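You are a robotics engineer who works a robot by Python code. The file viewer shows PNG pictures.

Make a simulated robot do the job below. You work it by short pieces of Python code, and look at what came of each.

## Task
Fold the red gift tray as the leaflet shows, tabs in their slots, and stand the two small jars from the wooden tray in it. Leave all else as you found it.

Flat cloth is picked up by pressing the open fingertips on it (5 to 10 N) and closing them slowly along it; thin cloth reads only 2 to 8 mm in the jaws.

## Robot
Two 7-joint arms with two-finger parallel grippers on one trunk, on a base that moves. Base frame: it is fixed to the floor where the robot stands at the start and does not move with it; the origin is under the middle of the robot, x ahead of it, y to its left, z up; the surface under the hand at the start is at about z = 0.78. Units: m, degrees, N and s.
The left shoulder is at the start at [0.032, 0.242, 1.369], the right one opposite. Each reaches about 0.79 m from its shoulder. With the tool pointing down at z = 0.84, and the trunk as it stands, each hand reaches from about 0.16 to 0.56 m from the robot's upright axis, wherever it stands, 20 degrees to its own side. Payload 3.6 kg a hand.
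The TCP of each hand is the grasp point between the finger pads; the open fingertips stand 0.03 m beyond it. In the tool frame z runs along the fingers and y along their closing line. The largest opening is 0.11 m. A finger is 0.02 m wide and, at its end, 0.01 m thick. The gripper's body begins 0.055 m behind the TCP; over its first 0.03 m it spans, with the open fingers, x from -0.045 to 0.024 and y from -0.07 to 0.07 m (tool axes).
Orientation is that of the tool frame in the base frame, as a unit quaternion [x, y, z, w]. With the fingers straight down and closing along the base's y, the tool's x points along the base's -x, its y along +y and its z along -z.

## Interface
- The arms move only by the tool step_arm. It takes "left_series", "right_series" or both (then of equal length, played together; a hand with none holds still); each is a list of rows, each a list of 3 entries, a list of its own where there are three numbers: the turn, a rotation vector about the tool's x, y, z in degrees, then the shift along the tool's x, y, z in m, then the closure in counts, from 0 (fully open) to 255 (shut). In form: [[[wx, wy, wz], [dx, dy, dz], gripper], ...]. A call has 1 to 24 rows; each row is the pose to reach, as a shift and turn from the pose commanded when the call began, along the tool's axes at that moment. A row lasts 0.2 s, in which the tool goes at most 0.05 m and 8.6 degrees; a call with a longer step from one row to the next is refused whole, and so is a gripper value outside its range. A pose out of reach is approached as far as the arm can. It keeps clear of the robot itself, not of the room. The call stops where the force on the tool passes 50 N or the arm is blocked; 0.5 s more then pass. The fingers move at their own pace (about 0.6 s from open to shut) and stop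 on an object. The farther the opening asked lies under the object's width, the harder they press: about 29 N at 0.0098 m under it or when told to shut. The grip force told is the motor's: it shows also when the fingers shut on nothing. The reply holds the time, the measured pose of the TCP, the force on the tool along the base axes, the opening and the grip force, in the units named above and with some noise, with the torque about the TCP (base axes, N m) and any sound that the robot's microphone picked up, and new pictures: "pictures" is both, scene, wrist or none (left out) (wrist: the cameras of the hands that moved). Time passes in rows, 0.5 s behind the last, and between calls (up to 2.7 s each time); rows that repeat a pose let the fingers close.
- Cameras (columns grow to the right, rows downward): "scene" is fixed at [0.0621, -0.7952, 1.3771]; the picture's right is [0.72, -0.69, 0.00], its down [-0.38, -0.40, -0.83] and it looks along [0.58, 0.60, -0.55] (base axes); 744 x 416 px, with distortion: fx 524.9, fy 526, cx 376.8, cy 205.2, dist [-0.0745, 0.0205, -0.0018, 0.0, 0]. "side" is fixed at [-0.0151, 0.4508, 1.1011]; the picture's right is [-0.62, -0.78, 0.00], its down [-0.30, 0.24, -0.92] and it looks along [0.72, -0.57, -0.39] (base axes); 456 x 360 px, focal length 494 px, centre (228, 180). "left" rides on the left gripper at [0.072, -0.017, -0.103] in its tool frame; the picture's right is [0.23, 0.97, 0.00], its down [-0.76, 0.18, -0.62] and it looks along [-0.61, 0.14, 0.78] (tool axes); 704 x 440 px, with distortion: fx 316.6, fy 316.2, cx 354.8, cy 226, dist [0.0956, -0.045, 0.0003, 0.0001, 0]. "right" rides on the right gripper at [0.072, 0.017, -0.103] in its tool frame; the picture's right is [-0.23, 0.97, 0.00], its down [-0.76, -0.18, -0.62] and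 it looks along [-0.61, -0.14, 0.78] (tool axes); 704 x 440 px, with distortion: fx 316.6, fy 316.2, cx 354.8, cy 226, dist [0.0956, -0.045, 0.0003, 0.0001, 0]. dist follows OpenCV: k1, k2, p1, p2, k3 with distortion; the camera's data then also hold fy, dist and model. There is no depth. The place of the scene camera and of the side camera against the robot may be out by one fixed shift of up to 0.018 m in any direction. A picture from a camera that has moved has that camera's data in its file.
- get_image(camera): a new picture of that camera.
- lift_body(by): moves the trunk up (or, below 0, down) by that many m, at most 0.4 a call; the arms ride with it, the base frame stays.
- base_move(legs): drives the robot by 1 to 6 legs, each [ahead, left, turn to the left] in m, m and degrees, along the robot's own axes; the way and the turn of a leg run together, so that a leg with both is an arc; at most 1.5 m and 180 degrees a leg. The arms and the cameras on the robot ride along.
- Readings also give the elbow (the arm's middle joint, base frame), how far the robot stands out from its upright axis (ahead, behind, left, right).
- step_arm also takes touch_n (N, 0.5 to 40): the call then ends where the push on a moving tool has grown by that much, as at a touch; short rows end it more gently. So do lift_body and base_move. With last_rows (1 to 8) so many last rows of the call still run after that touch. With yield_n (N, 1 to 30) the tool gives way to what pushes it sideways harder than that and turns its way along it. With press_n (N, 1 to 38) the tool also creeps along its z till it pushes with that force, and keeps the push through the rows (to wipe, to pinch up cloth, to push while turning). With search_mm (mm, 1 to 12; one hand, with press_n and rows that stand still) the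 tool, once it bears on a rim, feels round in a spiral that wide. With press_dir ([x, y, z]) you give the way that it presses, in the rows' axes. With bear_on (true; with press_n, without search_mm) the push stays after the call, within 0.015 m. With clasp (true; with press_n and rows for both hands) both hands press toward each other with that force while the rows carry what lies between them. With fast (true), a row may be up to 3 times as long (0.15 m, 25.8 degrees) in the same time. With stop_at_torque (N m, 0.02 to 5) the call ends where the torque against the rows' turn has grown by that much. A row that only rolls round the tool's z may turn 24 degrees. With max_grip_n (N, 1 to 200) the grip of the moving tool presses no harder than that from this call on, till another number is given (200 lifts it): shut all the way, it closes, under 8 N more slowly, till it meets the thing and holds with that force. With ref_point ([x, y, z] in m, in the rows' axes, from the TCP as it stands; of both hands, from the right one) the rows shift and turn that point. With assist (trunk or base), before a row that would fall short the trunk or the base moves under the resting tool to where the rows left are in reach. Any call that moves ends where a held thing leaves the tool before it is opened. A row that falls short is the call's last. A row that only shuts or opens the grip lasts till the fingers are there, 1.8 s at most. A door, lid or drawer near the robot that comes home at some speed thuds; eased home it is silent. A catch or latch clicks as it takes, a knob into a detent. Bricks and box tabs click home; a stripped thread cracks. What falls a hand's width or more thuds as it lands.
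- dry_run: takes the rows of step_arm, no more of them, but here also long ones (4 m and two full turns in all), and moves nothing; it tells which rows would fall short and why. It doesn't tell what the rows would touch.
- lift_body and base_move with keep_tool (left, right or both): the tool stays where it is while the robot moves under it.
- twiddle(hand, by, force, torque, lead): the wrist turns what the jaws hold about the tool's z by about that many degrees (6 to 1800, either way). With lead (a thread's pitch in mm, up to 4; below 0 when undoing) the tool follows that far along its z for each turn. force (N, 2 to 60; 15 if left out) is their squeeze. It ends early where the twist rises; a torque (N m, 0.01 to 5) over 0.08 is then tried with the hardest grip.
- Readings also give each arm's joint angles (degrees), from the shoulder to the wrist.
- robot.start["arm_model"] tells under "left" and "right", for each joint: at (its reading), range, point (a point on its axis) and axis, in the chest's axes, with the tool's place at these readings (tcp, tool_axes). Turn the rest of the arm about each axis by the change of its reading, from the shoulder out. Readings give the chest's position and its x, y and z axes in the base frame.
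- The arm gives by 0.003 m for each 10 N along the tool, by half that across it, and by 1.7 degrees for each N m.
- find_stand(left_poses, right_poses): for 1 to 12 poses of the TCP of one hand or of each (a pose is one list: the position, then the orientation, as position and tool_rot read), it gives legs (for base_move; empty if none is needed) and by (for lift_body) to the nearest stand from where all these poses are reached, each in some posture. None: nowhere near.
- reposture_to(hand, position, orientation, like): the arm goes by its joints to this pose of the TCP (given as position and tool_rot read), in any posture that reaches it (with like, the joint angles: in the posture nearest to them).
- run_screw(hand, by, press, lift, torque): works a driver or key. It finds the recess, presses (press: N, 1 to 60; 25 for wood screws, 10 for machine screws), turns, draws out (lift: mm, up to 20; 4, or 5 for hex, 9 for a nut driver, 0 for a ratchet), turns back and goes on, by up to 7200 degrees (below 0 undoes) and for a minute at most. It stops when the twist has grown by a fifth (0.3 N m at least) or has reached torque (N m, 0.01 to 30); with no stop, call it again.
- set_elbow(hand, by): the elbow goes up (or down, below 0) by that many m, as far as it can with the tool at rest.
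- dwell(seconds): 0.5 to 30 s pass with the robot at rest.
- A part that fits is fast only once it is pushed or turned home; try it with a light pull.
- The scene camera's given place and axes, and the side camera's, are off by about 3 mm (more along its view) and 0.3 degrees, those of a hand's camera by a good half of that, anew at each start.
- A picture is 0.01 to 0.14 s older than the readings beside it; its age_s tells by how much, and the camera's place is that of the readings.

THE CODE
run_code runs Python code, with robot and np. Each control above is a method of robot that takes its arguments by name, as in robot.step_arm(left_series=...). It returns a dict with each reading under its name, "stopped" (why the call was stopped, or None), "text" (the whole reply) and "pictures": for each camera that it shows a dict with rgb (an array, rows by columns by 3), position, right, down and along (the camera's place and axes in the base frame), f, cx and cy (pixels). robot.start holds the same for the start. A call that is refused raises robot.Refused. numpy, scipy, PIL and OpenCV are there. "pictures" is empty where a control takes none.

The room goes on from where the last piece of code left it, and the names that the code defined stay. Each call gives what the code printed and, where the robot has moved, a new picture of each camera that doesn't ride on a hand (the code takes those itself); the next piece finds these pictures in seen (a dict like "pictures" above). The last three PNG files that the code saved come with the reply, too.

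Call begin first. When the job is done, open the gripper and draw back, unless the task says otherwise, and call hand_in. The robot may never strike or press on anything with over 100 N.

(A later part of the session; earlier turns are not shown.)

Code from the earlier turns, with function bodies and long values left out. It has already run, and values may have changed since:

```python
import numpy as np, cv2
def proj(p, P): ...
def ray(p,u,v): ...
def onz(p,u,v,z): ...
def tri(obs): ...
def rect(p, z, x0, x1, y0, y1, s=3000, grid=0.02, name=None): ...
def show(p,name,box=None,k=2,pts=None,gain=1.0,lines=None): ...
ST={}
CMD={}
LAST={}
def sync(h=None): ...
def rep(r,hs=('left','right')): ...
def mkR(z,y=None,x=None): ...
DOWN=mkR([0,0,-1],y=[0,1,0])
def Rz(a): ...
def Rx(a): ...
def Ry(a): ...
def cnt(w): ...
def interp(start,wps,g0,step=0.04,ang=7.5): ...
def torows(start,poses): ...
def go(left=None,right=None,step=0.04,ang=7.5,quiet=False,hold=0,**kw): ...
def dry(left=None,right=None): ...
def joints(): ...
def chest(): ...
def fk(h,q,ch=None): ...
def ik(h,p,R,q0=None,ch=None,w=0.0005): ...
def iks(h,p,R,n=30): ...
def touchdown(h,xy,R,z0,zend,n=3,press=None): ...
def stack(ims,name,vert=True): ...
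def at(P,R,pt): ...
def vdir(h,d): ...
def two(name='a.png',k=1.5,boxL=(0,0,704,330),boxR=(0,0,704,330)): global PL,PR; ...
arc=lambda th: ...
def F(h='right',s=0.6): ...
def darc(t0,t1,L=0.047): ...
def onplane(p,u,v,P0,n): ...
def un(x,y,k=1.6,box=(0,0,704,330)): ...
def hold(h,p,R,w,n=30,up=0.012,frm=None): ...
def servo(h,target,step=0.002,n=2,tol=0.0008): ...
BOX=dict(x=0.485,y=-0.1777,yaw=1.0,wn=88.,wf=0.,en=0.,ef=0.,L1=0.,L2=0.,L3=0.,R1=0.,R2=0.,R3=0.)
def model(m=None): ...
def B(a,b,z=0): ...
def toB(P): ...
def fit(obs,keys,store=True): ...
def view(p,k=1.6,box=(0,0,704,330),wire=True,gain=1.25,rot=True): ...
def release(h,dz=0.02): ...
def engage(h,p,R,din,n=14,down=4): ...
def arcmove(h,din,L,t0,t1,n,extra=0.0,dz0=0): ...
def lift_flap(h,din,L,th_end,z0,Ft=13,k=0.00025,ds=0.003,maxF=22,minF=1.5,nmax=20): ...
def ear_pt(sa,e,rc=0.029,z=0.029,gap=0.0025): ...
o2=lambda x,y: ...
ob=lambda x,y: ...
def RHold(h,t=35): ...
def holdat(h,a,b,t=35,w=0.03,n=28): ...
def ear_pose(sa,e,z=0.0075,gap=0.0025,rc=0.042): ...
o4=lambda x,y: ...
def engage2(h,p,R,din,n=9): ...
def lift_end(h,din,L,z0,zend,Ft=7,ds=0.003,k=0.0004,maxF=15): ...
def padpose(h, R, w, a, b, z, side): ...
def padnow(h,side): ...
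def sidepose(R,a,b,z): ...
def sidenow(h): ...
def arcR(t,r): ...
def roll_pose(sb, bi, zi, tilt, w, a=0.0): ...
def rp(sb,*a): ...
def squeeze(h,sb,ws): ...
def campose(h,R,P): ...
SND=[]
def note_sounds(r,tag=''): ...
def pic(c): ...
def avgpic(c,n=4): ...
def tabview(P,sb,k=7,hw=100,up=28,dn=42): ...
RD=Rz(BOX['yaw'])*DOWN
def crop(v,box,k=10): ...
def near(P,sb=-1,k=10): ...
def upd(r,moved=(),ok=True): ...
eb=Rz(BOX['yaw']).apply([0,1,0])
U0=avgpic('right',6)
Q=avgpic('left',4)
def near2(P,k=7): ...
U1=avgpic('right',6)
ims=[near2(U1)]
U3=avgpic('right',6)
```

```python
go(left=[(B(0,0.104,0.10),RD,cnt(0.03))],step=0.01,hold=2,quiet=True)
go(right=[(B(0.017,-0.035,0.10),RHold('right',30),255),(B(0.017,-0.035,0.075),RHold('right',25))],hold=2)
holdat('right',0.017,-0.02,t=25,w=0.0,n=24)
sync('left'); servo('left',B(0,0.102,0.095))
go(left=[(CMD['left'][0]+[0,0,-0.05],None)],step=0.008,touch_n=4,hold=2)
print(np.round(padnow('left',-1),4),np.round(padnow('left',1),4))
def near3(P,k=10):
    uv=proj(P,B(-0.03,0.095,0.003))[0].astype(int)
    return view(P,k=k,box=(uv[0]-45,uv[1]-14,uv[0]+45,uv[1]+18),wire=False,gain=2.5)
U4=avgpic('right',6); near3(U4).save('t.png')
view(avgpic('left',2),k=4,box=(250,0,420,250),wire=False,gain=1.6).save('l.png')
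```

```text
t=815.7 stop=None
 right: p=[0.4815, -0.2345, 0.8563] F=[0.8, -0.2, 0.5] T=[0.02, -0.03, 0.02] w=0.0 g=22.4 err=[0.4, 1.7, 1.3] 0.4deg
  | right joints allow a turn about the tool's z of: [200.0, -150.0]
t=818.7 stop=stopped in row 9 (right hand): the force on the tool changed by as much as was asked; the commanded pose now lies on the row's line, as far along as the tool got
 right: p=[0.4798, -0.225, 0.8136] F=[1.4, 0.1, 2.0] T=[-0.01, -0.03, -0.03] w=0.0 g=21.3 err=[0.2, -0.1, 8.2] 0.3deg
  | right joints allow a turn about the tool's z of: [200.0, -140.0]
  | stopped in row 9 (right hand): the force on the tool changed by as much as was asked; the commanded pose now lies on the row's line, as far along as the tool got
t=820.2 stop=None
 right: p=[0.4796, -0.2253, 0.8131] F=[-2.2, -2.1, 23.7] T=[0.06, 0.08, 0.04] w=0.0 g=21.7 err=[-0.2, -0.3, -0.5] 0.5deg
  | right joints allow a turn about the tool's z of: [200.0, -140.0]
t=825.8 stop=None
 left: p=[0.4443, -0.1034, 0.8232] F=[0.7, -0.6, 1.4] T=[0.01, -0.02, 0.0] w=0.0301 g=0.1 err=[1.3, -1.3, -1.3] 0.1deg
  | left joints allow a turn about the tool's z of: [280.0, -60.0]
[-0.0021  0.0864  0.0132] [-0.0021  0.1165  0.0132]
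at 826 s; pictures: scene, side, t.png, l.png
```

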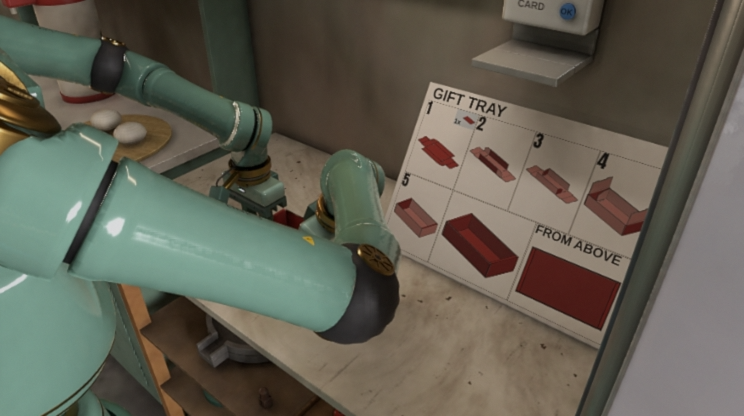

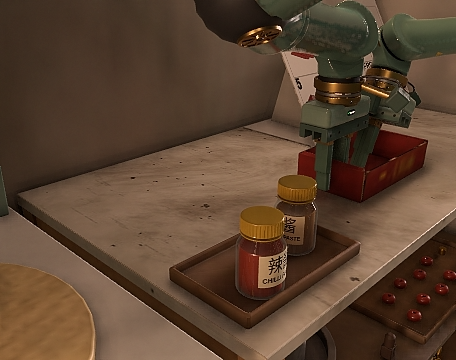

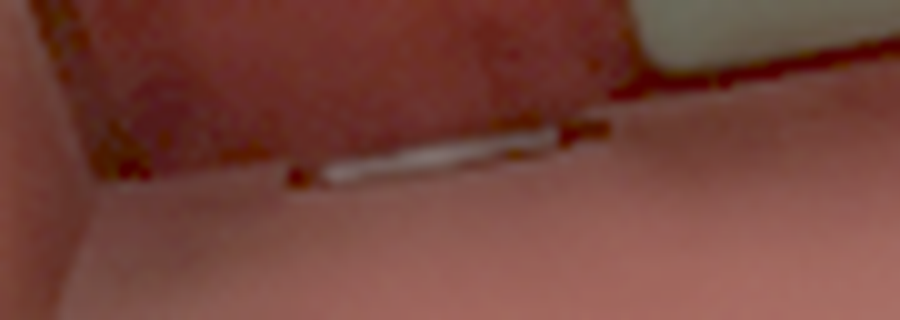

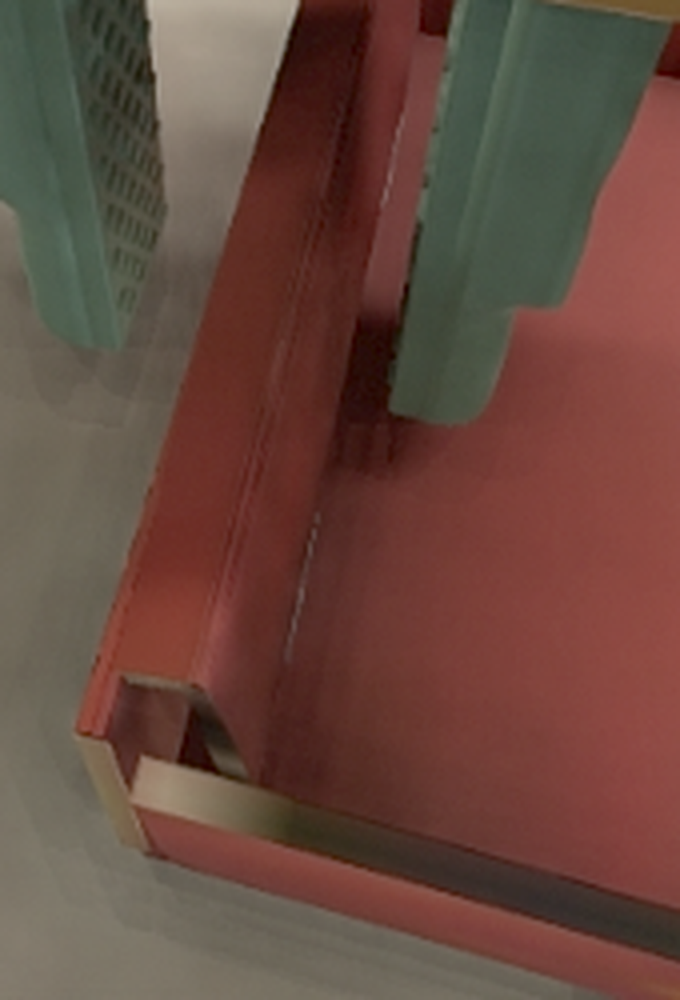

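```python
go(left=[(CMD['left'][0]+eb*0.005+[0,0,0.002],None)],step=0.002,hold=3,quiet=True)
ims=[near3(U4)]
for i in range(12):
    f=-np.array(LAST.get('left_mean force',LAST['left_force']))@eb
    print(np.round(padnow('left',-1),4),LAST.get('left_mean force'))
    if f>6: break
    go(left=[(CMD['left'][0]+eb*0.0009,None)],hold=3,quiet=True)
U5=avgpic('right',6); ims.append(near3(U5))
a1=view(avgpic('left',2),k=4,box=(250,0,420,250),wire=False,gain=1.6)
for i in range(4):
    go(left=[(CMD['left'][0]+[0,0,-0.0015],None)],step=0.0008,hold=3,quiet=True)
    print('down',np.round(padnow('left',-1),4),LAST.get('left_mean force'))
    if i%2: U6=avgpic('right',6); ims.append(near3(U6))
stack(ims,'t.png')
stack([a1,view(avgpic('left',2),k=4,box=(250,0,420,250),wire=False,gain=1.6)],'l.png',vert=False)
```

```text
[-0.0023  0.0935  0.0154] [0.24, -0.02, 0.02]
[-0.0016  0.0935  0.0147] [-0.22, -0.95, -0.04]
[-0.0015  0.0936  0.0149] [-1.63, -2.7, -1.0]
[0.0001 0.0919 0.0159] [1.93, -3.48, -1.61]
[0.0001 0.0921 0.0158] [0.11, -5.01, 0.5]
[-0.0015  0.094   0.0149] [-0.36, -5.36, -1.72]
[-0.0015  0.094   0.0149] [0.0, -5.05, -0.48]
[0.0006 0.0955 0.0156] [1.2, -7.33, -2.23]
down [0.0007 0.0956 0.0155] [-0.56, -6.78, 0.03]
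down [-0.0009  0.0954  0.0149] [-0.94, -6.29, 3.95]
down [-0.0002  0.0944  0.0129] [0.43, -7.02, 5.29]
down [-0.0006  0.093   0.0124] [0.21, -7.64, 5.47]
at 838 s; pictures: scene, side, t.png, l.png
```

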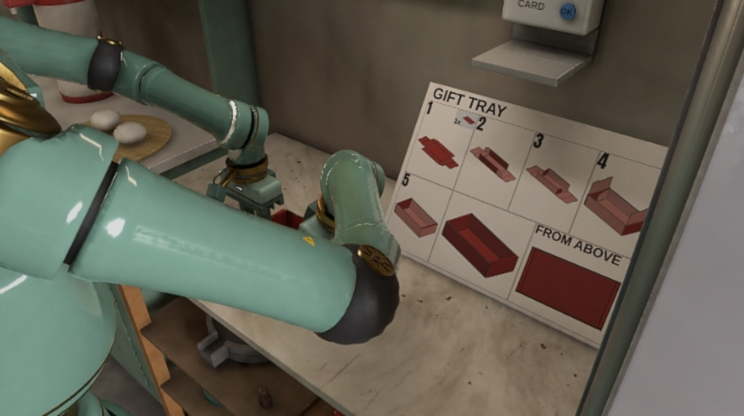

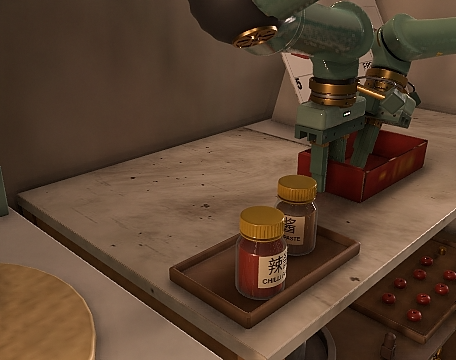

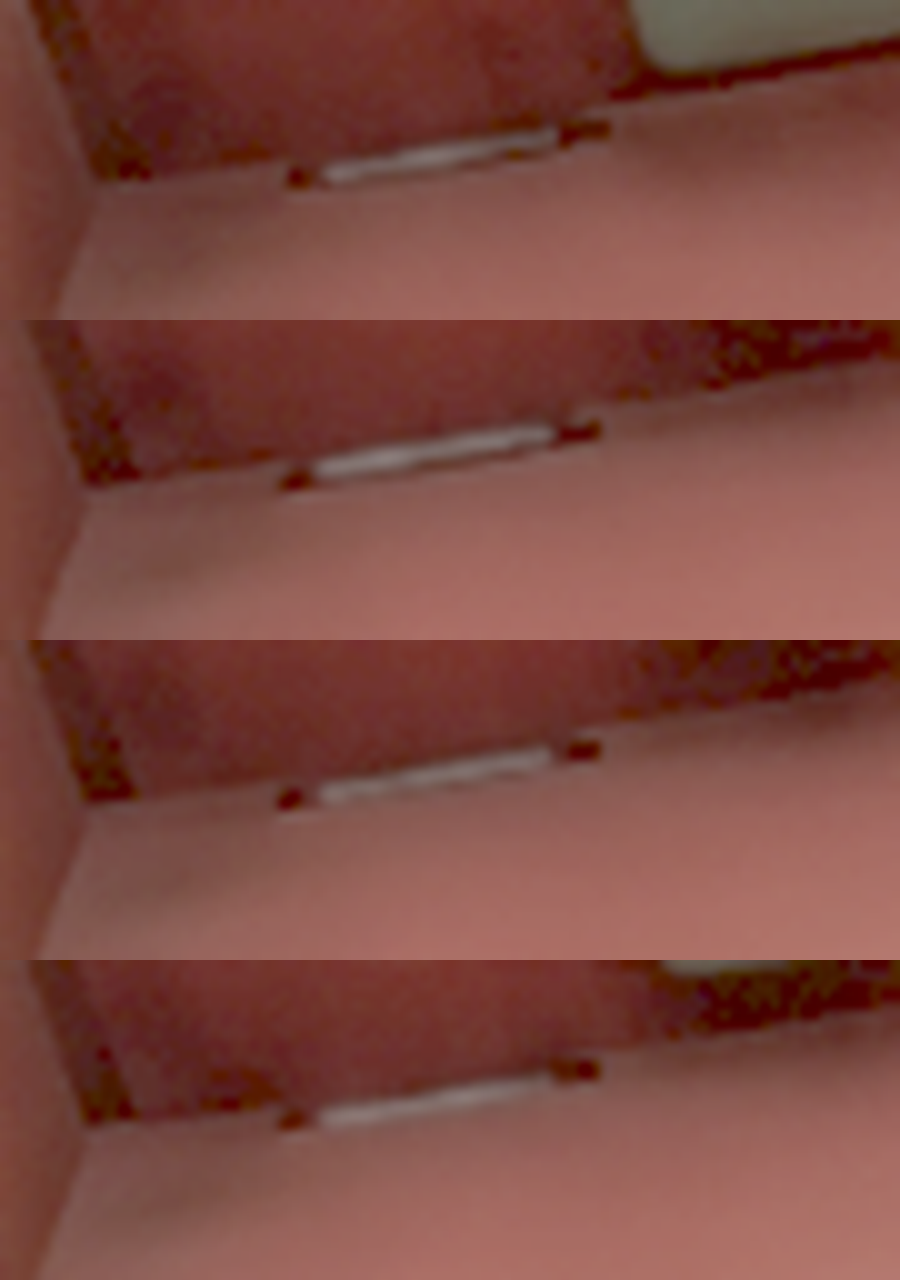

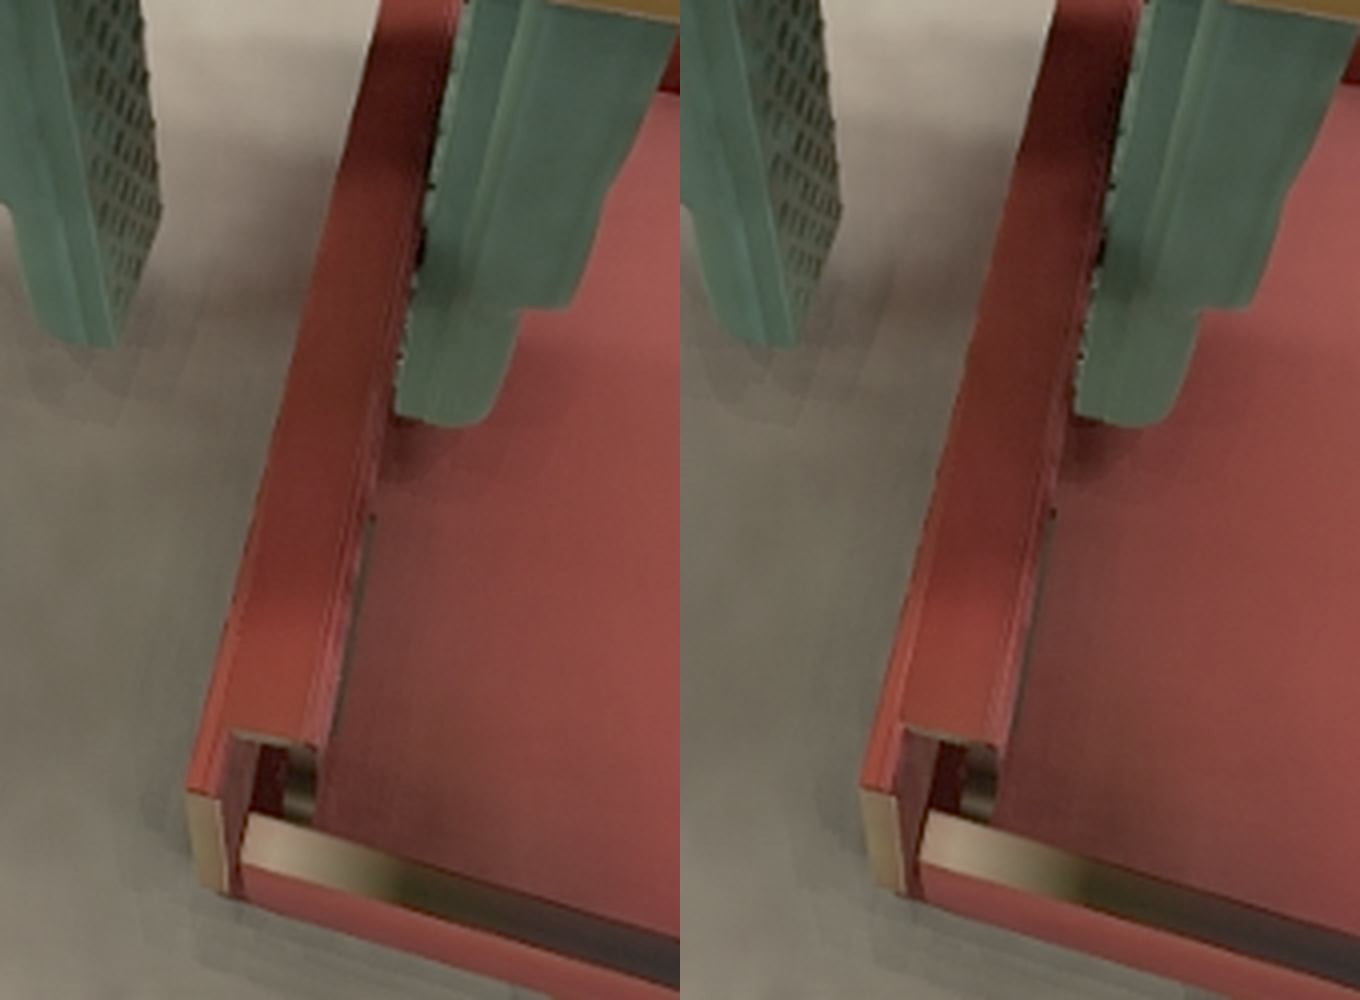

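```python
ims=[near3(U4)]
for i in range(2):
    go(left=[(CMD['left'][0]+[0,0,-0.0015]+eb*0.0003,None)],step=0.0008,hold=3,quiet=True)
    print('down',np.round(padnow('left',-1),4),LAST.get('left_mean force'))
U6=avgpic('right',6); ims.append(near3(U6))
go(left=[(CMD['left'][0]-eb*0.006+[0,0,0.001],None),(CMD['left'][0]-eb*0.009+[0,0,0.004],None)],step=0.001,hold=2)
U7=avgpic('right',6); ims.append(near3(U7))
a1=view(avgpic('left',2),k=4,box=(250,0,420,250),wire=False,gain=1.6)
print(np.round(padnow('left',-1),4),np.round(padnow('left',1),4))
go(left=[(CMD['left'][0]+[0,0,0.055],None)],step=0.012,hold=1)
sync('left')
go(left=[(B(0,0.1065,0.092),RD,cnt(0.02))],step=0.005,hold=3,quiet=True)
servo('left',B(0,0.1065,0.088))
print(np.round(padnow('left',-1),4))
stack(ims,'t.png')
stack([a1,view(avgpic('left',2),k=4,box=(250,0,420,250),wire=False,gain=1.6)],'l.png',vert=False)
```

```text
!! 838.9 heard: click, click
down [0.0003 0.0938 0.011 ] [0.75, -7.79, 5.2]
down [-0.0002  0.0949  0.0094] [1.71, -7.18, 5.71]
t=842.9 stop=None
 left: p=[0.4468, -0.0989, 0.8213] F=[0.0, -0.1, 0.3] T=[0.02, 0.03, -0.03] w=0.0301 g=0.1 err=[4.2, 0.3, -0.2] 0.3deg
  | left joints allow a turn about the tool's z of: [280.0, -60.0]
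[0.001  0.0904 0.0114] [0.001  0.1205 0.0112]
t=844.5 stop=None
 left: p=[0.4456, -0.1, 0.8763] F=[1.1, -0.6, 0.5] T=[0.03, -0.02, 0.01] w=0.0301 g=0.1 err=[3.0, -0.8, -0.2] 0.3deg
  | left joints allow a turn about the tool's z of: [290.0, -60.0]
[-0.0002  0.0977  0.0565]
at 847 s; pictures: scene, side, t.png, l.png
```

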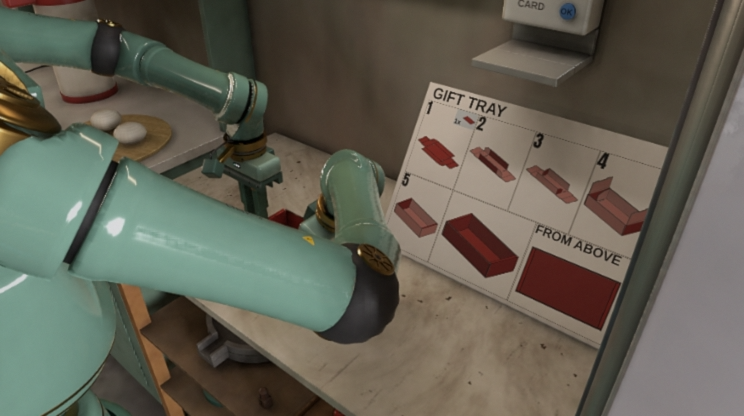

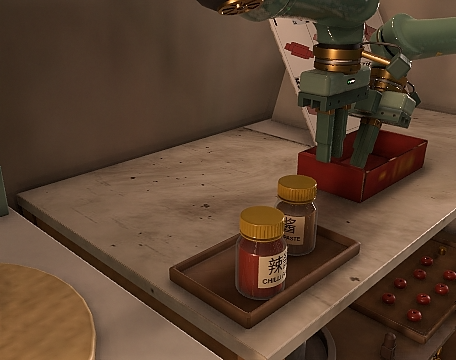

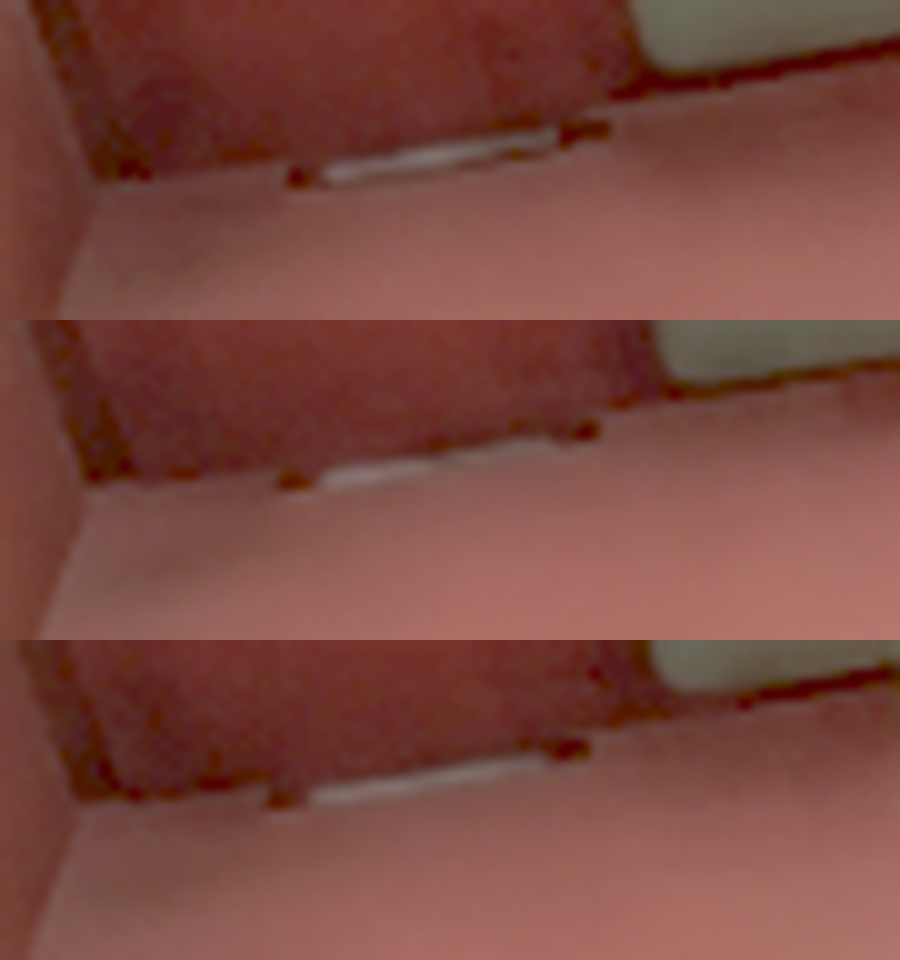

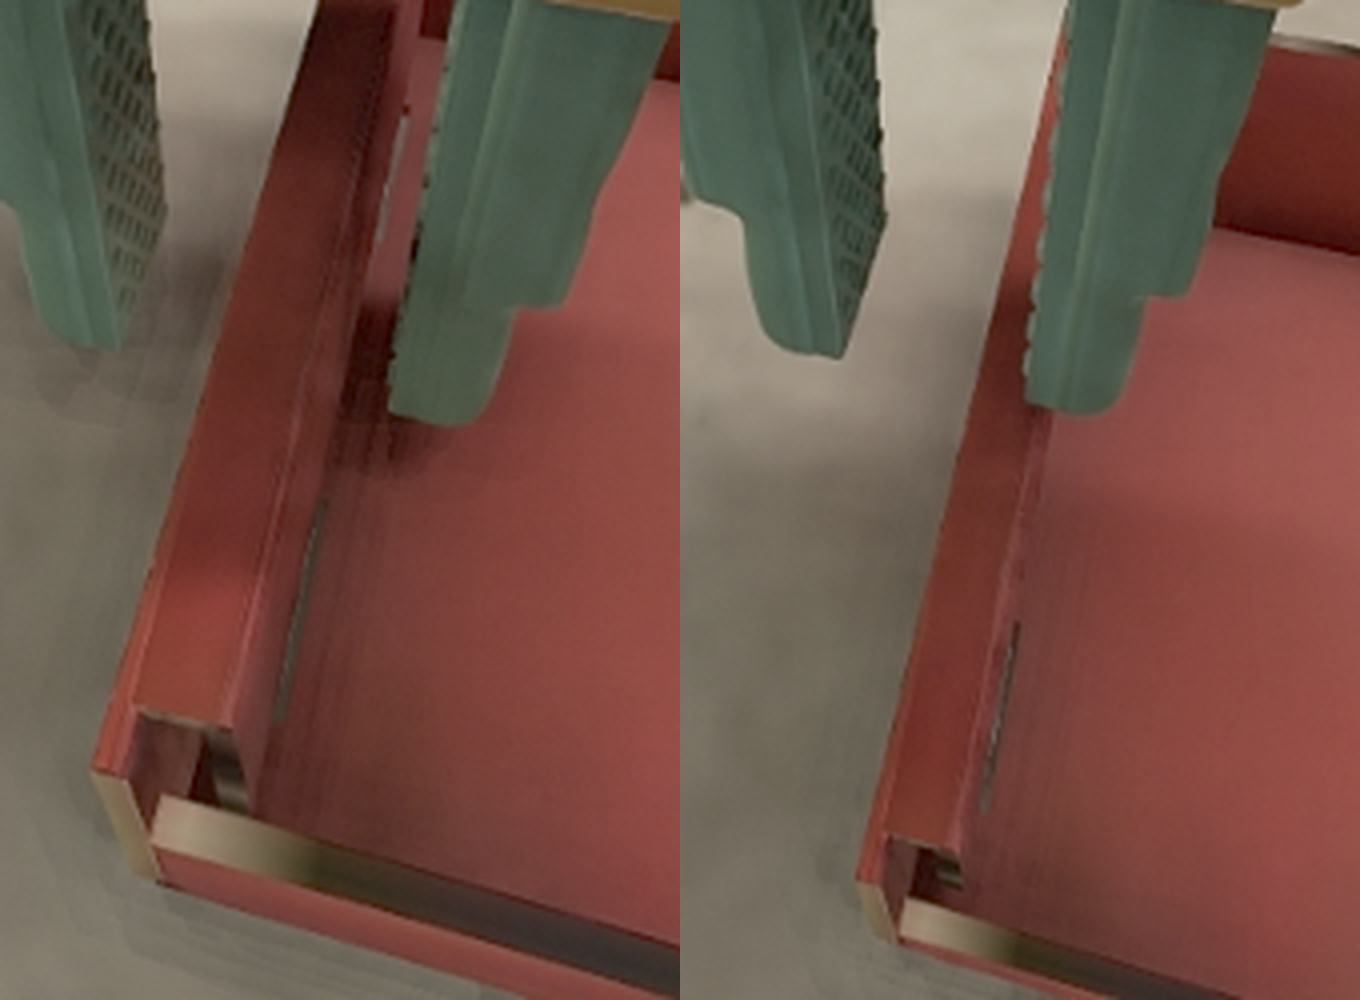

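```python
go(left=[(CMD['left'][0]+eb*0.0005,None)],hold=2,quiet=True)
r=go(left=[(CMD['left'][0]+[0,0,-0.010],None)],step=0.0015,touch_n=3)
print('touch',np.round(padnow('left',-1),4))
ims=[near3(U7)]
for n in (8,15):
    r=go(left=[(None,None)],hold=7,press_n=n,bear_on=True)
    print(n,np.round(padnow('left',-1),4))
    U8=avgpic('right',6); ims.append(near3(U8))
a1=view(avgpic('left',2),k=4,box=(250,0,420,250),wire=False,gain=1.6)
release('left',0.005)
U9=avgpic('right',6); ims.append(near3(U9))
stack(ims,'t.png'); print(SND)
stack([a1,view(avgpic('left',2),k=4,box=(250,0,420,250),wire=False,gain=1.6)],'l.png',vert=False)
```

```text
t=849.4 stop=stopped in row 6 (left hand): the force on the tool changed by as much as was asked; the commanded pose now lies on the row's line, as far along as the tool got
 left: p=[0.4456, -0.0966, 0.8631] F=[0.7, -1.2, 1.1] T=[-0.03, -0.02, 0.01] w=0.02 g=0.1 err=[0.7, -0.2, 5.7] 0.2deg
  | left joints allow a turn about the tool's z of: [280.0, -60.0]
  | stopped in row 6 (left hand): the force on the tool changed by as much as was asked; the commanded pose now lies on the row's line, as far along as the tool got
touch [0.     0.0981 0.0531]
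t=851.1 stop=None
 left: p=[0.4444, -0.0973, 0.8607] F=[0.3, 1.5, 8.0] T=[-0.08, -0.02, 0.04] w=0.02 g=0.0 err=[-1.2, -0.7, -2.4] 0.3deg
  | left joints allow a turn about the tool's z of: [280.0, -60.0]
8 [-0.0012  0.0975  0.0507]
t=852.9 stop=None
 left: p=[0.4445, -0.0978, 0.8602] F=[-1.4, 1.4, 15.7] T=[-0.14, -0.02, 0.01] w=0.0199 g=0.0 err=[0.1, -0.5, -0.5] 0.2deg
  | left joints allow a turn about the tool's z of: [280.0, -60.0]
15 [-0.0011  0.097   0.0502]
[(789.0, 'heard: click, click'), (838.9, 'heard: click, click')]
at 855 s; pictures: scene, side, t.png, l.png
```

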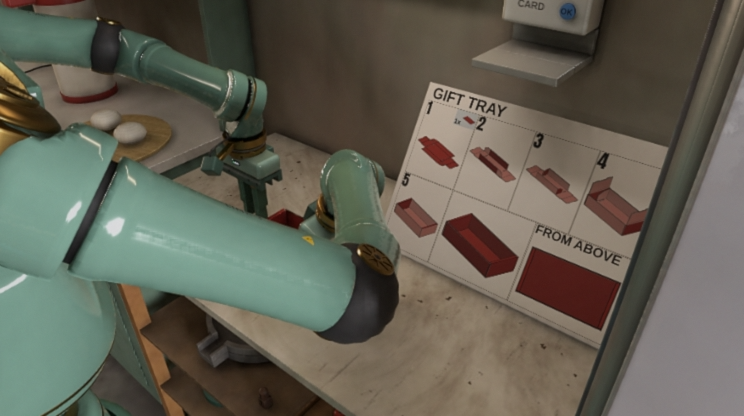

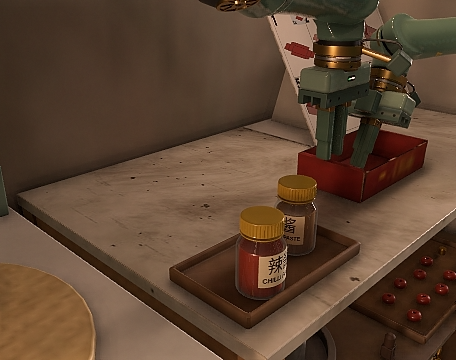

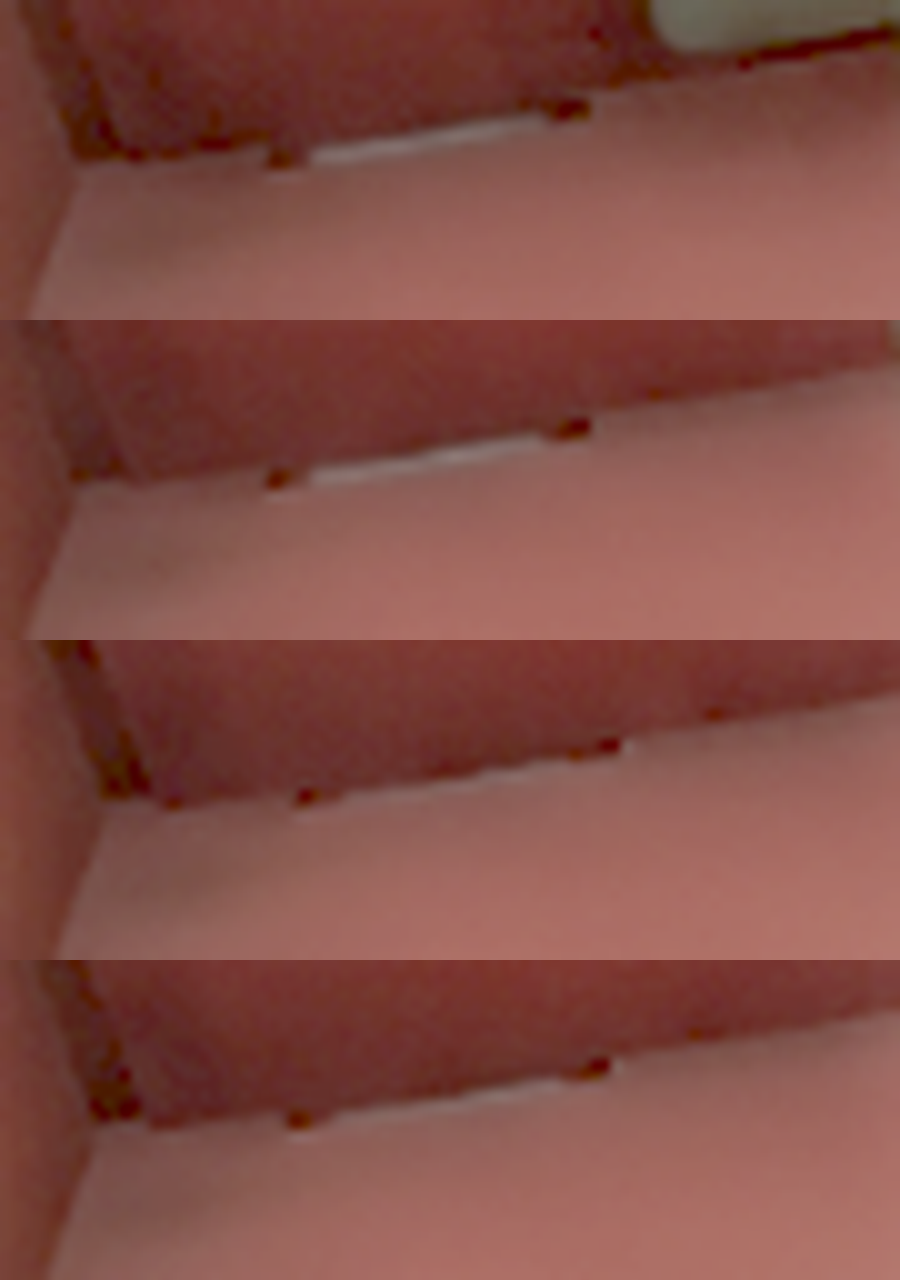

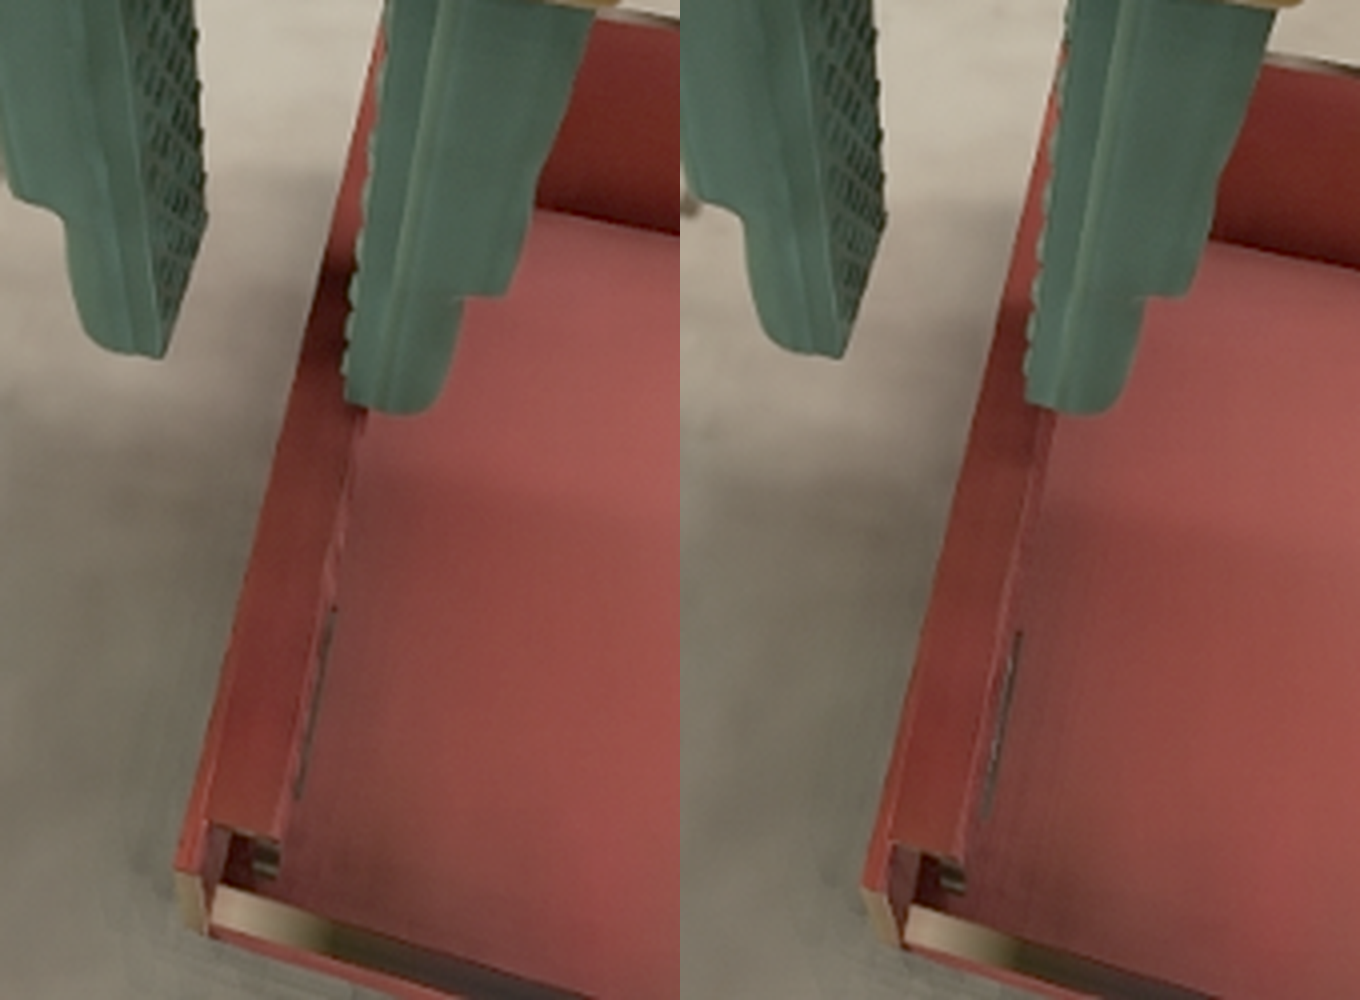

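```python
go(left=[(B(0,0.106,0.11),RD,cnt(0.02)),(B(-0.082,0.07,0.11),RD,255)],step=0.02,hold=2,quiet=True)
sync('left')
go(left=[(B(-0.082,0.07,0.066),RD)],step=0.01,touch_n=4,hold=1)
sync('left')
W0=avgpic('left',3)
ea=Rz(BOX['yaw']).apply([1,0,0])
for i in range(14):
    go(left=[(CMD['left'][0]+ea*0.0016,None)],hold=2,quiet=True)
    f=-np.array(LAST.get('left_mean force',LAST['left_force']))@ea
    print(np.round(toB(ST['left'][0]),4),round(f,2))
    if f>4: break
W1=avgpic('left',3)
stack([view(W0,k=2,wire=False),view(W1,k=2,wire=False)],'l.png')
```

```text
t=858.3 stop=None
 left: p=[0.3687, -0.1452, 0.8474] F=[0.1, -0.7, -0.4] T=[0.0, -0.01, 0.01] w=0.0 g=22.8 err=[-0.5, -0.2, 1.4] 0.3deg
  | left joints allow a turn about the tool's z of: [300.0, -40.0]
[-0.0814  0.0705  0.067 ] 0.06
[-0.0793  0.072   0.0677] -0.2
[-0.0777  0.0698  0.0677] -0.18
[-0.0763  0.0711  0.068 ] -0.12
[-0.0748  0.0711  0.0682] -0.07
[-0.0737  0.0698  0.0681] -0.02
[-0.071   0.0693  0.0662] 0.03
[-0.0701  0.0707  0.067 ] 3.16
[-0.0697  0.0707  0.0671] 3.54
[-0.0678  0.0711  0.067 ] 4.06
at 866 s; pictures: scene, side, l.png
```

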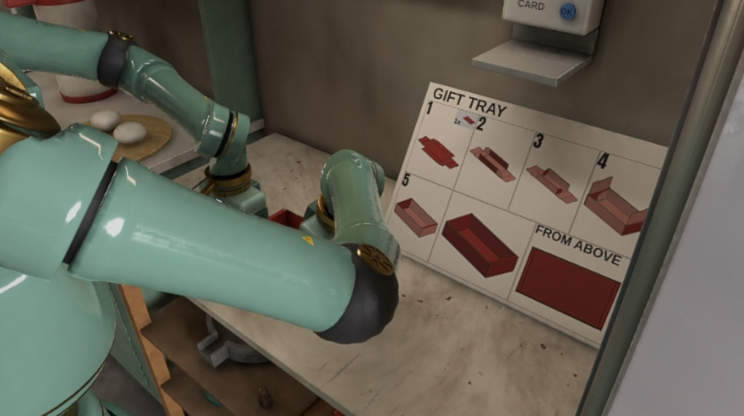

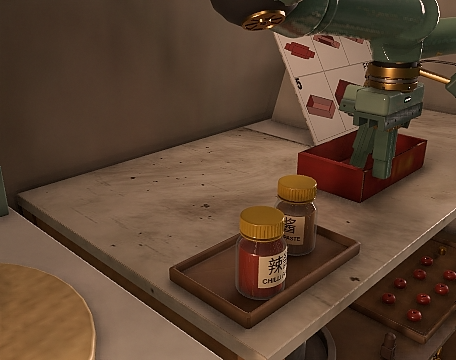

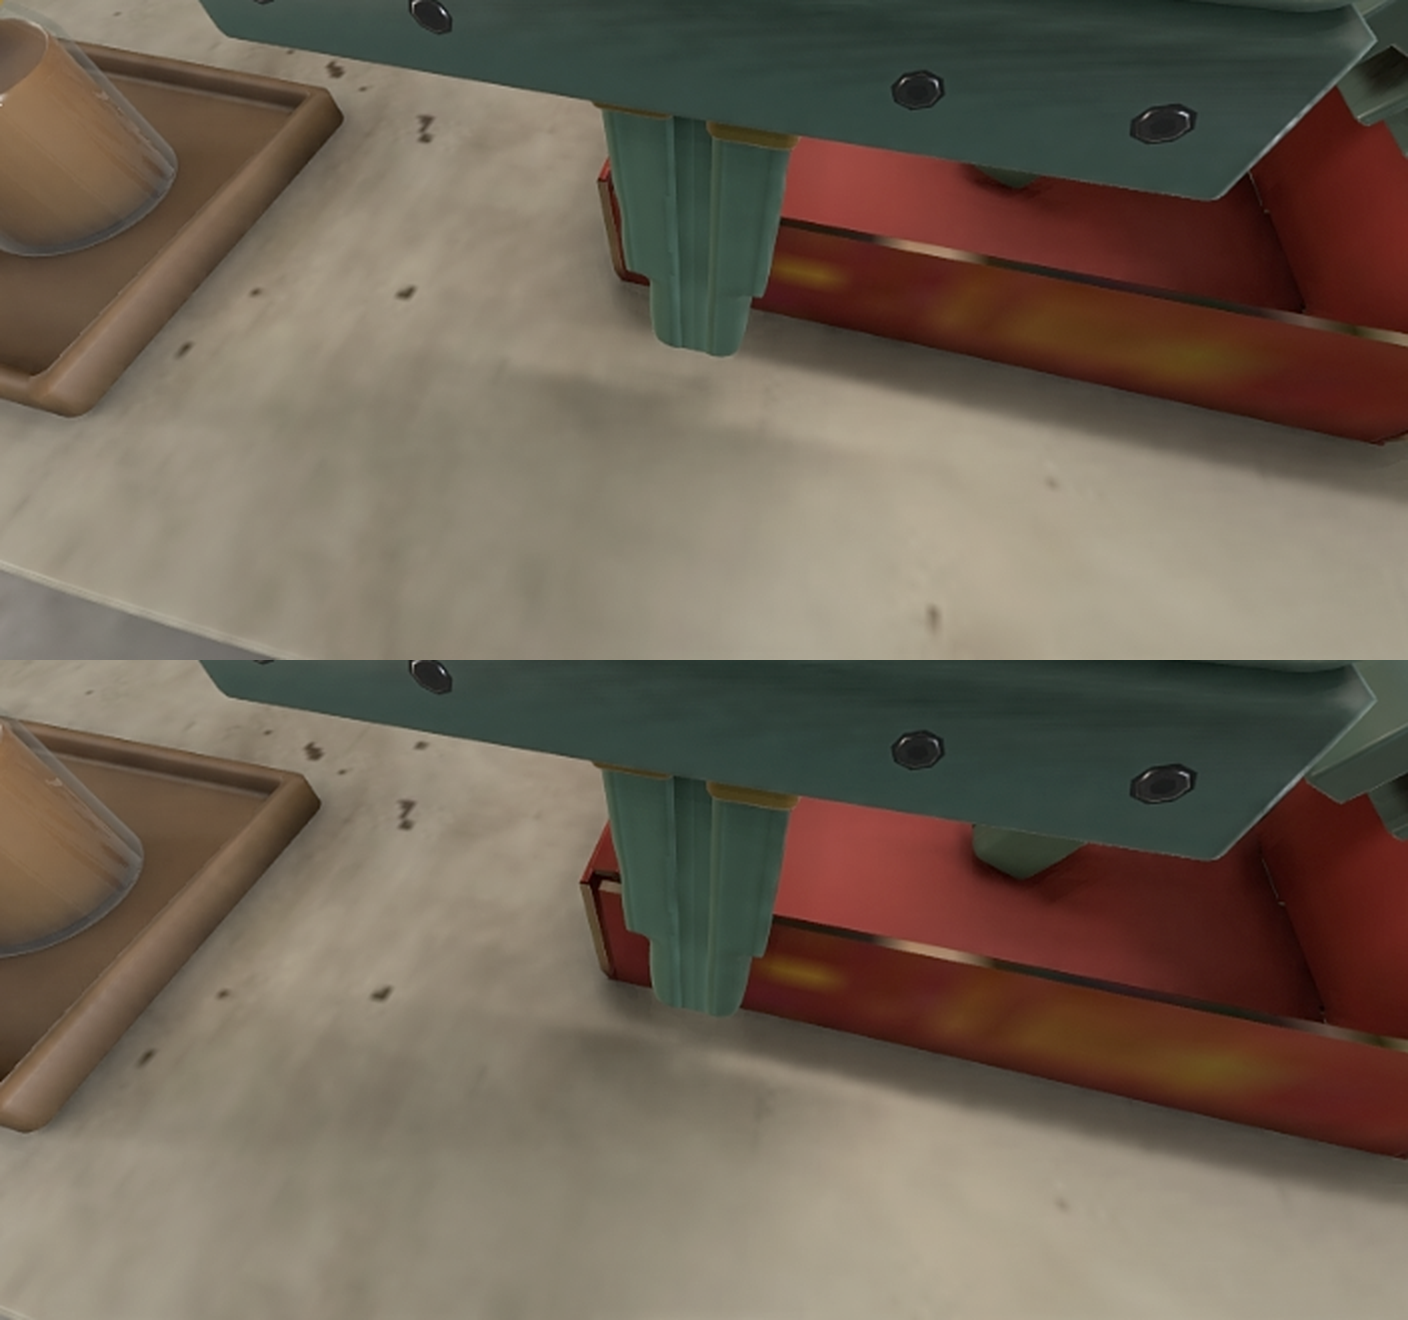

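```python
for i in range(3):
    go(left=[(CMD['left'][0]+ea*0.0011,None)],hold=2,quiet=True)
    f=-np.array(LAST.get('left_mean force',LAST['left_force']))@ea
    print(np.round(toB(ST['left'][0]),4),round(f,2))
    if f>5.5: break
W1=avgpic('left',3)
go(left=[(CMD['left'][0]-ea*0.012,None),(CMD['left'][0]-ea*0.014+[0,0,0.04],None)],step=0.006)
sync('left')
go(left=[(B(-0.0,0.095,0.105),RD,0)],step=0.02,hold=2)
W2=avgpic('left',4)
view(W2,k=2,wire=True).save('l.png')
view(W2,k=6,box=(300,0,450,120),wire=False,gain=1.5).save('t.png')
```

```text
[-0.0672  0.0712  0.0666] 4.36
[-0.0666  0.0715  0.0666] 4.18
[-0.0666  0.0711  0.0666] 5.45
t=869.9 stop=None
 left: p=[0.3737, -0.144, 0.886] F=[0.5, 0.4, -0.1] T=[-0.02, -0.03, 0.01] w=0.0 g=22.6 err=[-0.3, 0.5, -1.4] 0.5deg
  | left joints allow a turn about the tool's z of: [310.0, -40.0]
t=871.6 stop=None
 left: p=[0.4486, -0.1069, 0.8878] F=[0.8, 0.0, 0.5] T=[0.02, -0.06, -0.01] w=0.1098 g=0.1 err=[1.3, 2.6, 2.8] 0.2deg
  | left joints allow a turn about the tool's z of: [290.0, -60.0]
at 872 s; pictures: scene, side, l.png, t.png
```

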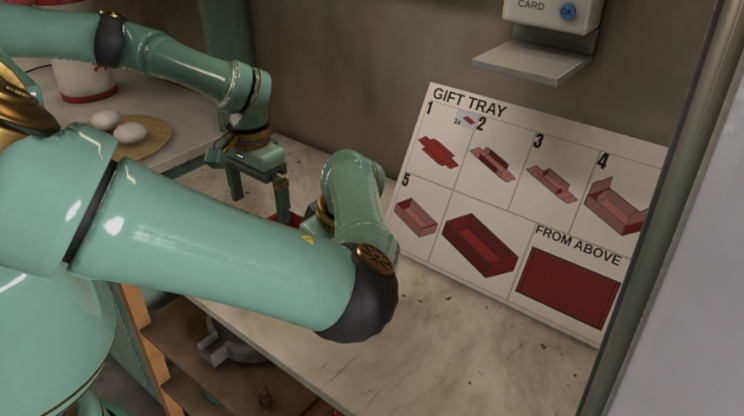

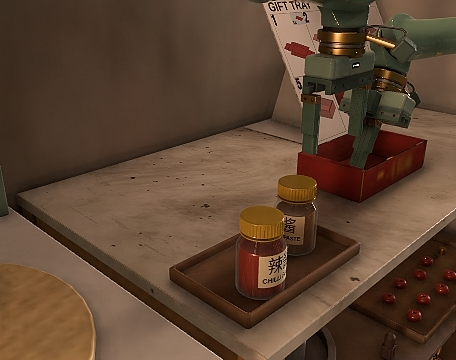

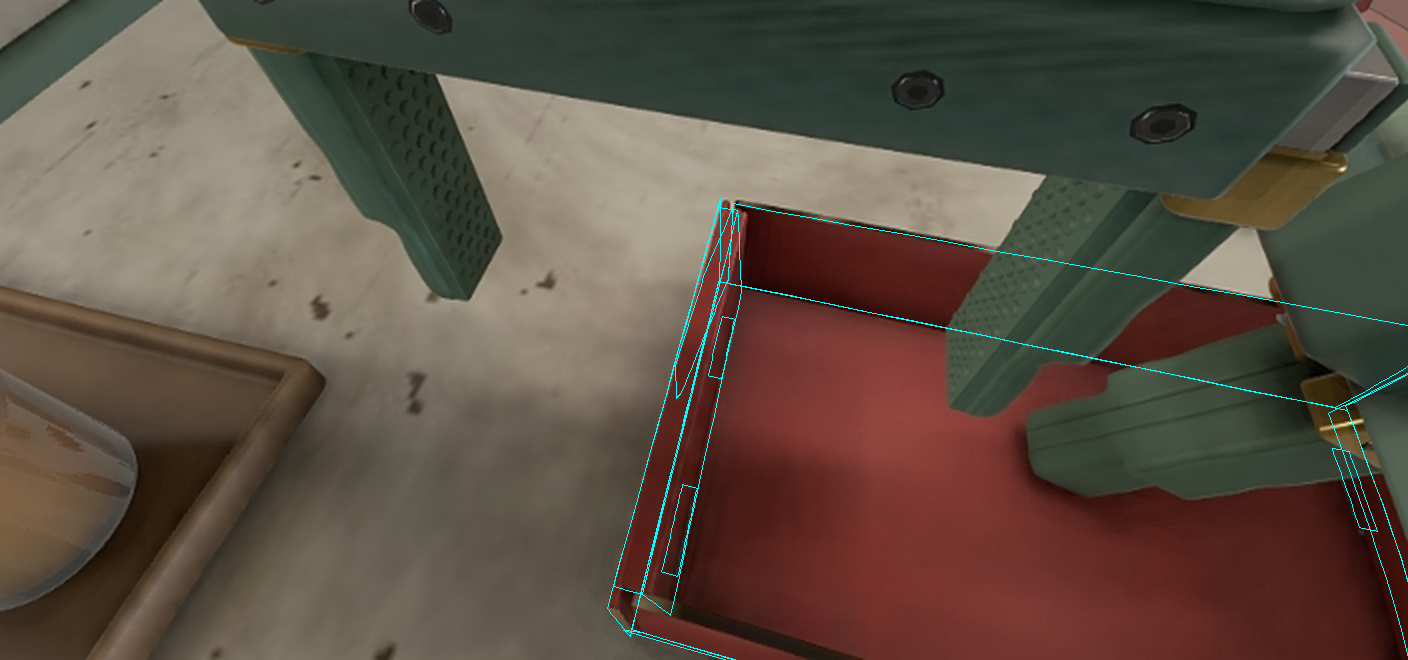

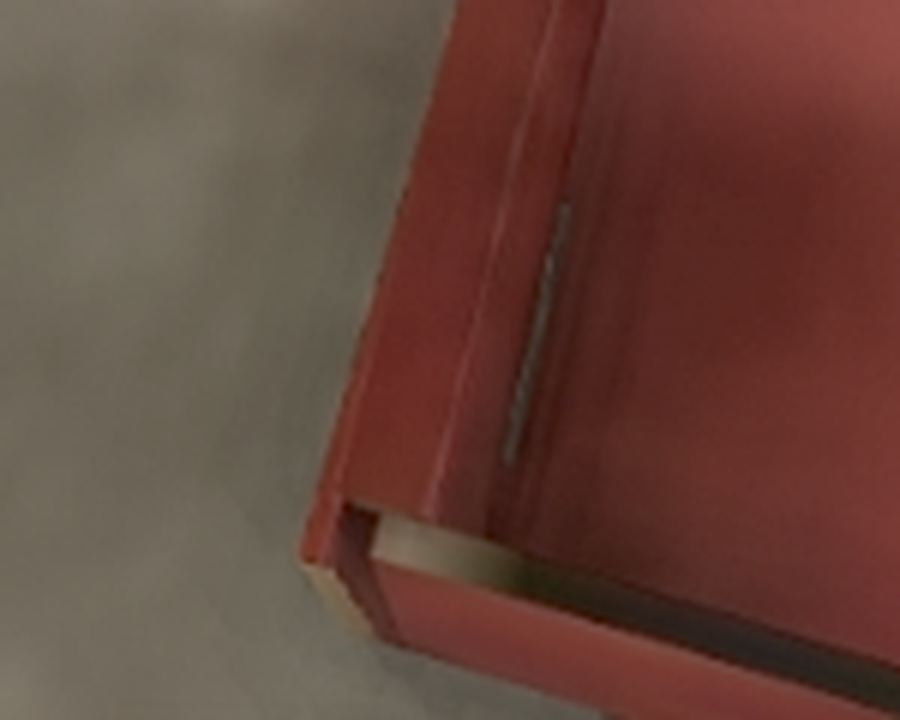

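```python
go(left=[(B(0,0.10,0.19),RD),(np.array([0.385,0.06,0.985]),DOWN)],step=0.03)
release('right',0.02)
go(right=[(B(0.017,-0.035,0.11),None),(B(0.0,-0.07,0.15),RHold('right',0),0),(B(0.0,-0.095,0.13),RD),(B(0.0,-0.095,0.105),RD)],step=0.03,hold=1)
W3=avgpic('right',5)
view(W3,k=2,wire=True).save('r.png')
view(W3,k=4,box=(250,0,430,250),wire=False,gain=1.6).save('t.png')
J0=avgpic('left',3); view(J0,k=2,wire=False).save('l.png')
joints()
```

```text
t=873.9 stop=None
 left: p=[0.385, 0.0599, 0.987] F=[-1.2, 0.2, 0.4] T=[-0.01, 0.0, 0.01] w=0.1098 g=0.0 err=[0.0, -0.1, 2.0] 0.3deg
  | left joints allow a turn about the tool's z of: [310.0, -70.0]
t=879.7 stop=None
 right: p=[0.4715, -0.298, 0.884] F=[-0.3, 0.4, 0.3] T=[0.01, -0.04, 0.01] w=0.1095 g=0.2 err=[-0.6, -0.1, -1.0] 0.2deg
  | right joints allow a turn about the tool's z of: [80.0, -260.0]
L [85.5, 57.5, -86.7, 128.3, 116.1, -108.1, 105.6] [0.2644, 0.3214, 1.1873] 
R [79.5, 31.9, -94.3, 98.0, 101.8, -94.4, 89.3] [0.3416, -0.5485, 1.137] 
base [0.0178, -0.1659, -0.1] chest [0.055, -0.1675, 1.2241] [0.513, 0.284, 0.552, 0.446]
at 880 s; pictures: scene, side, r.png, t.png, l.png
```

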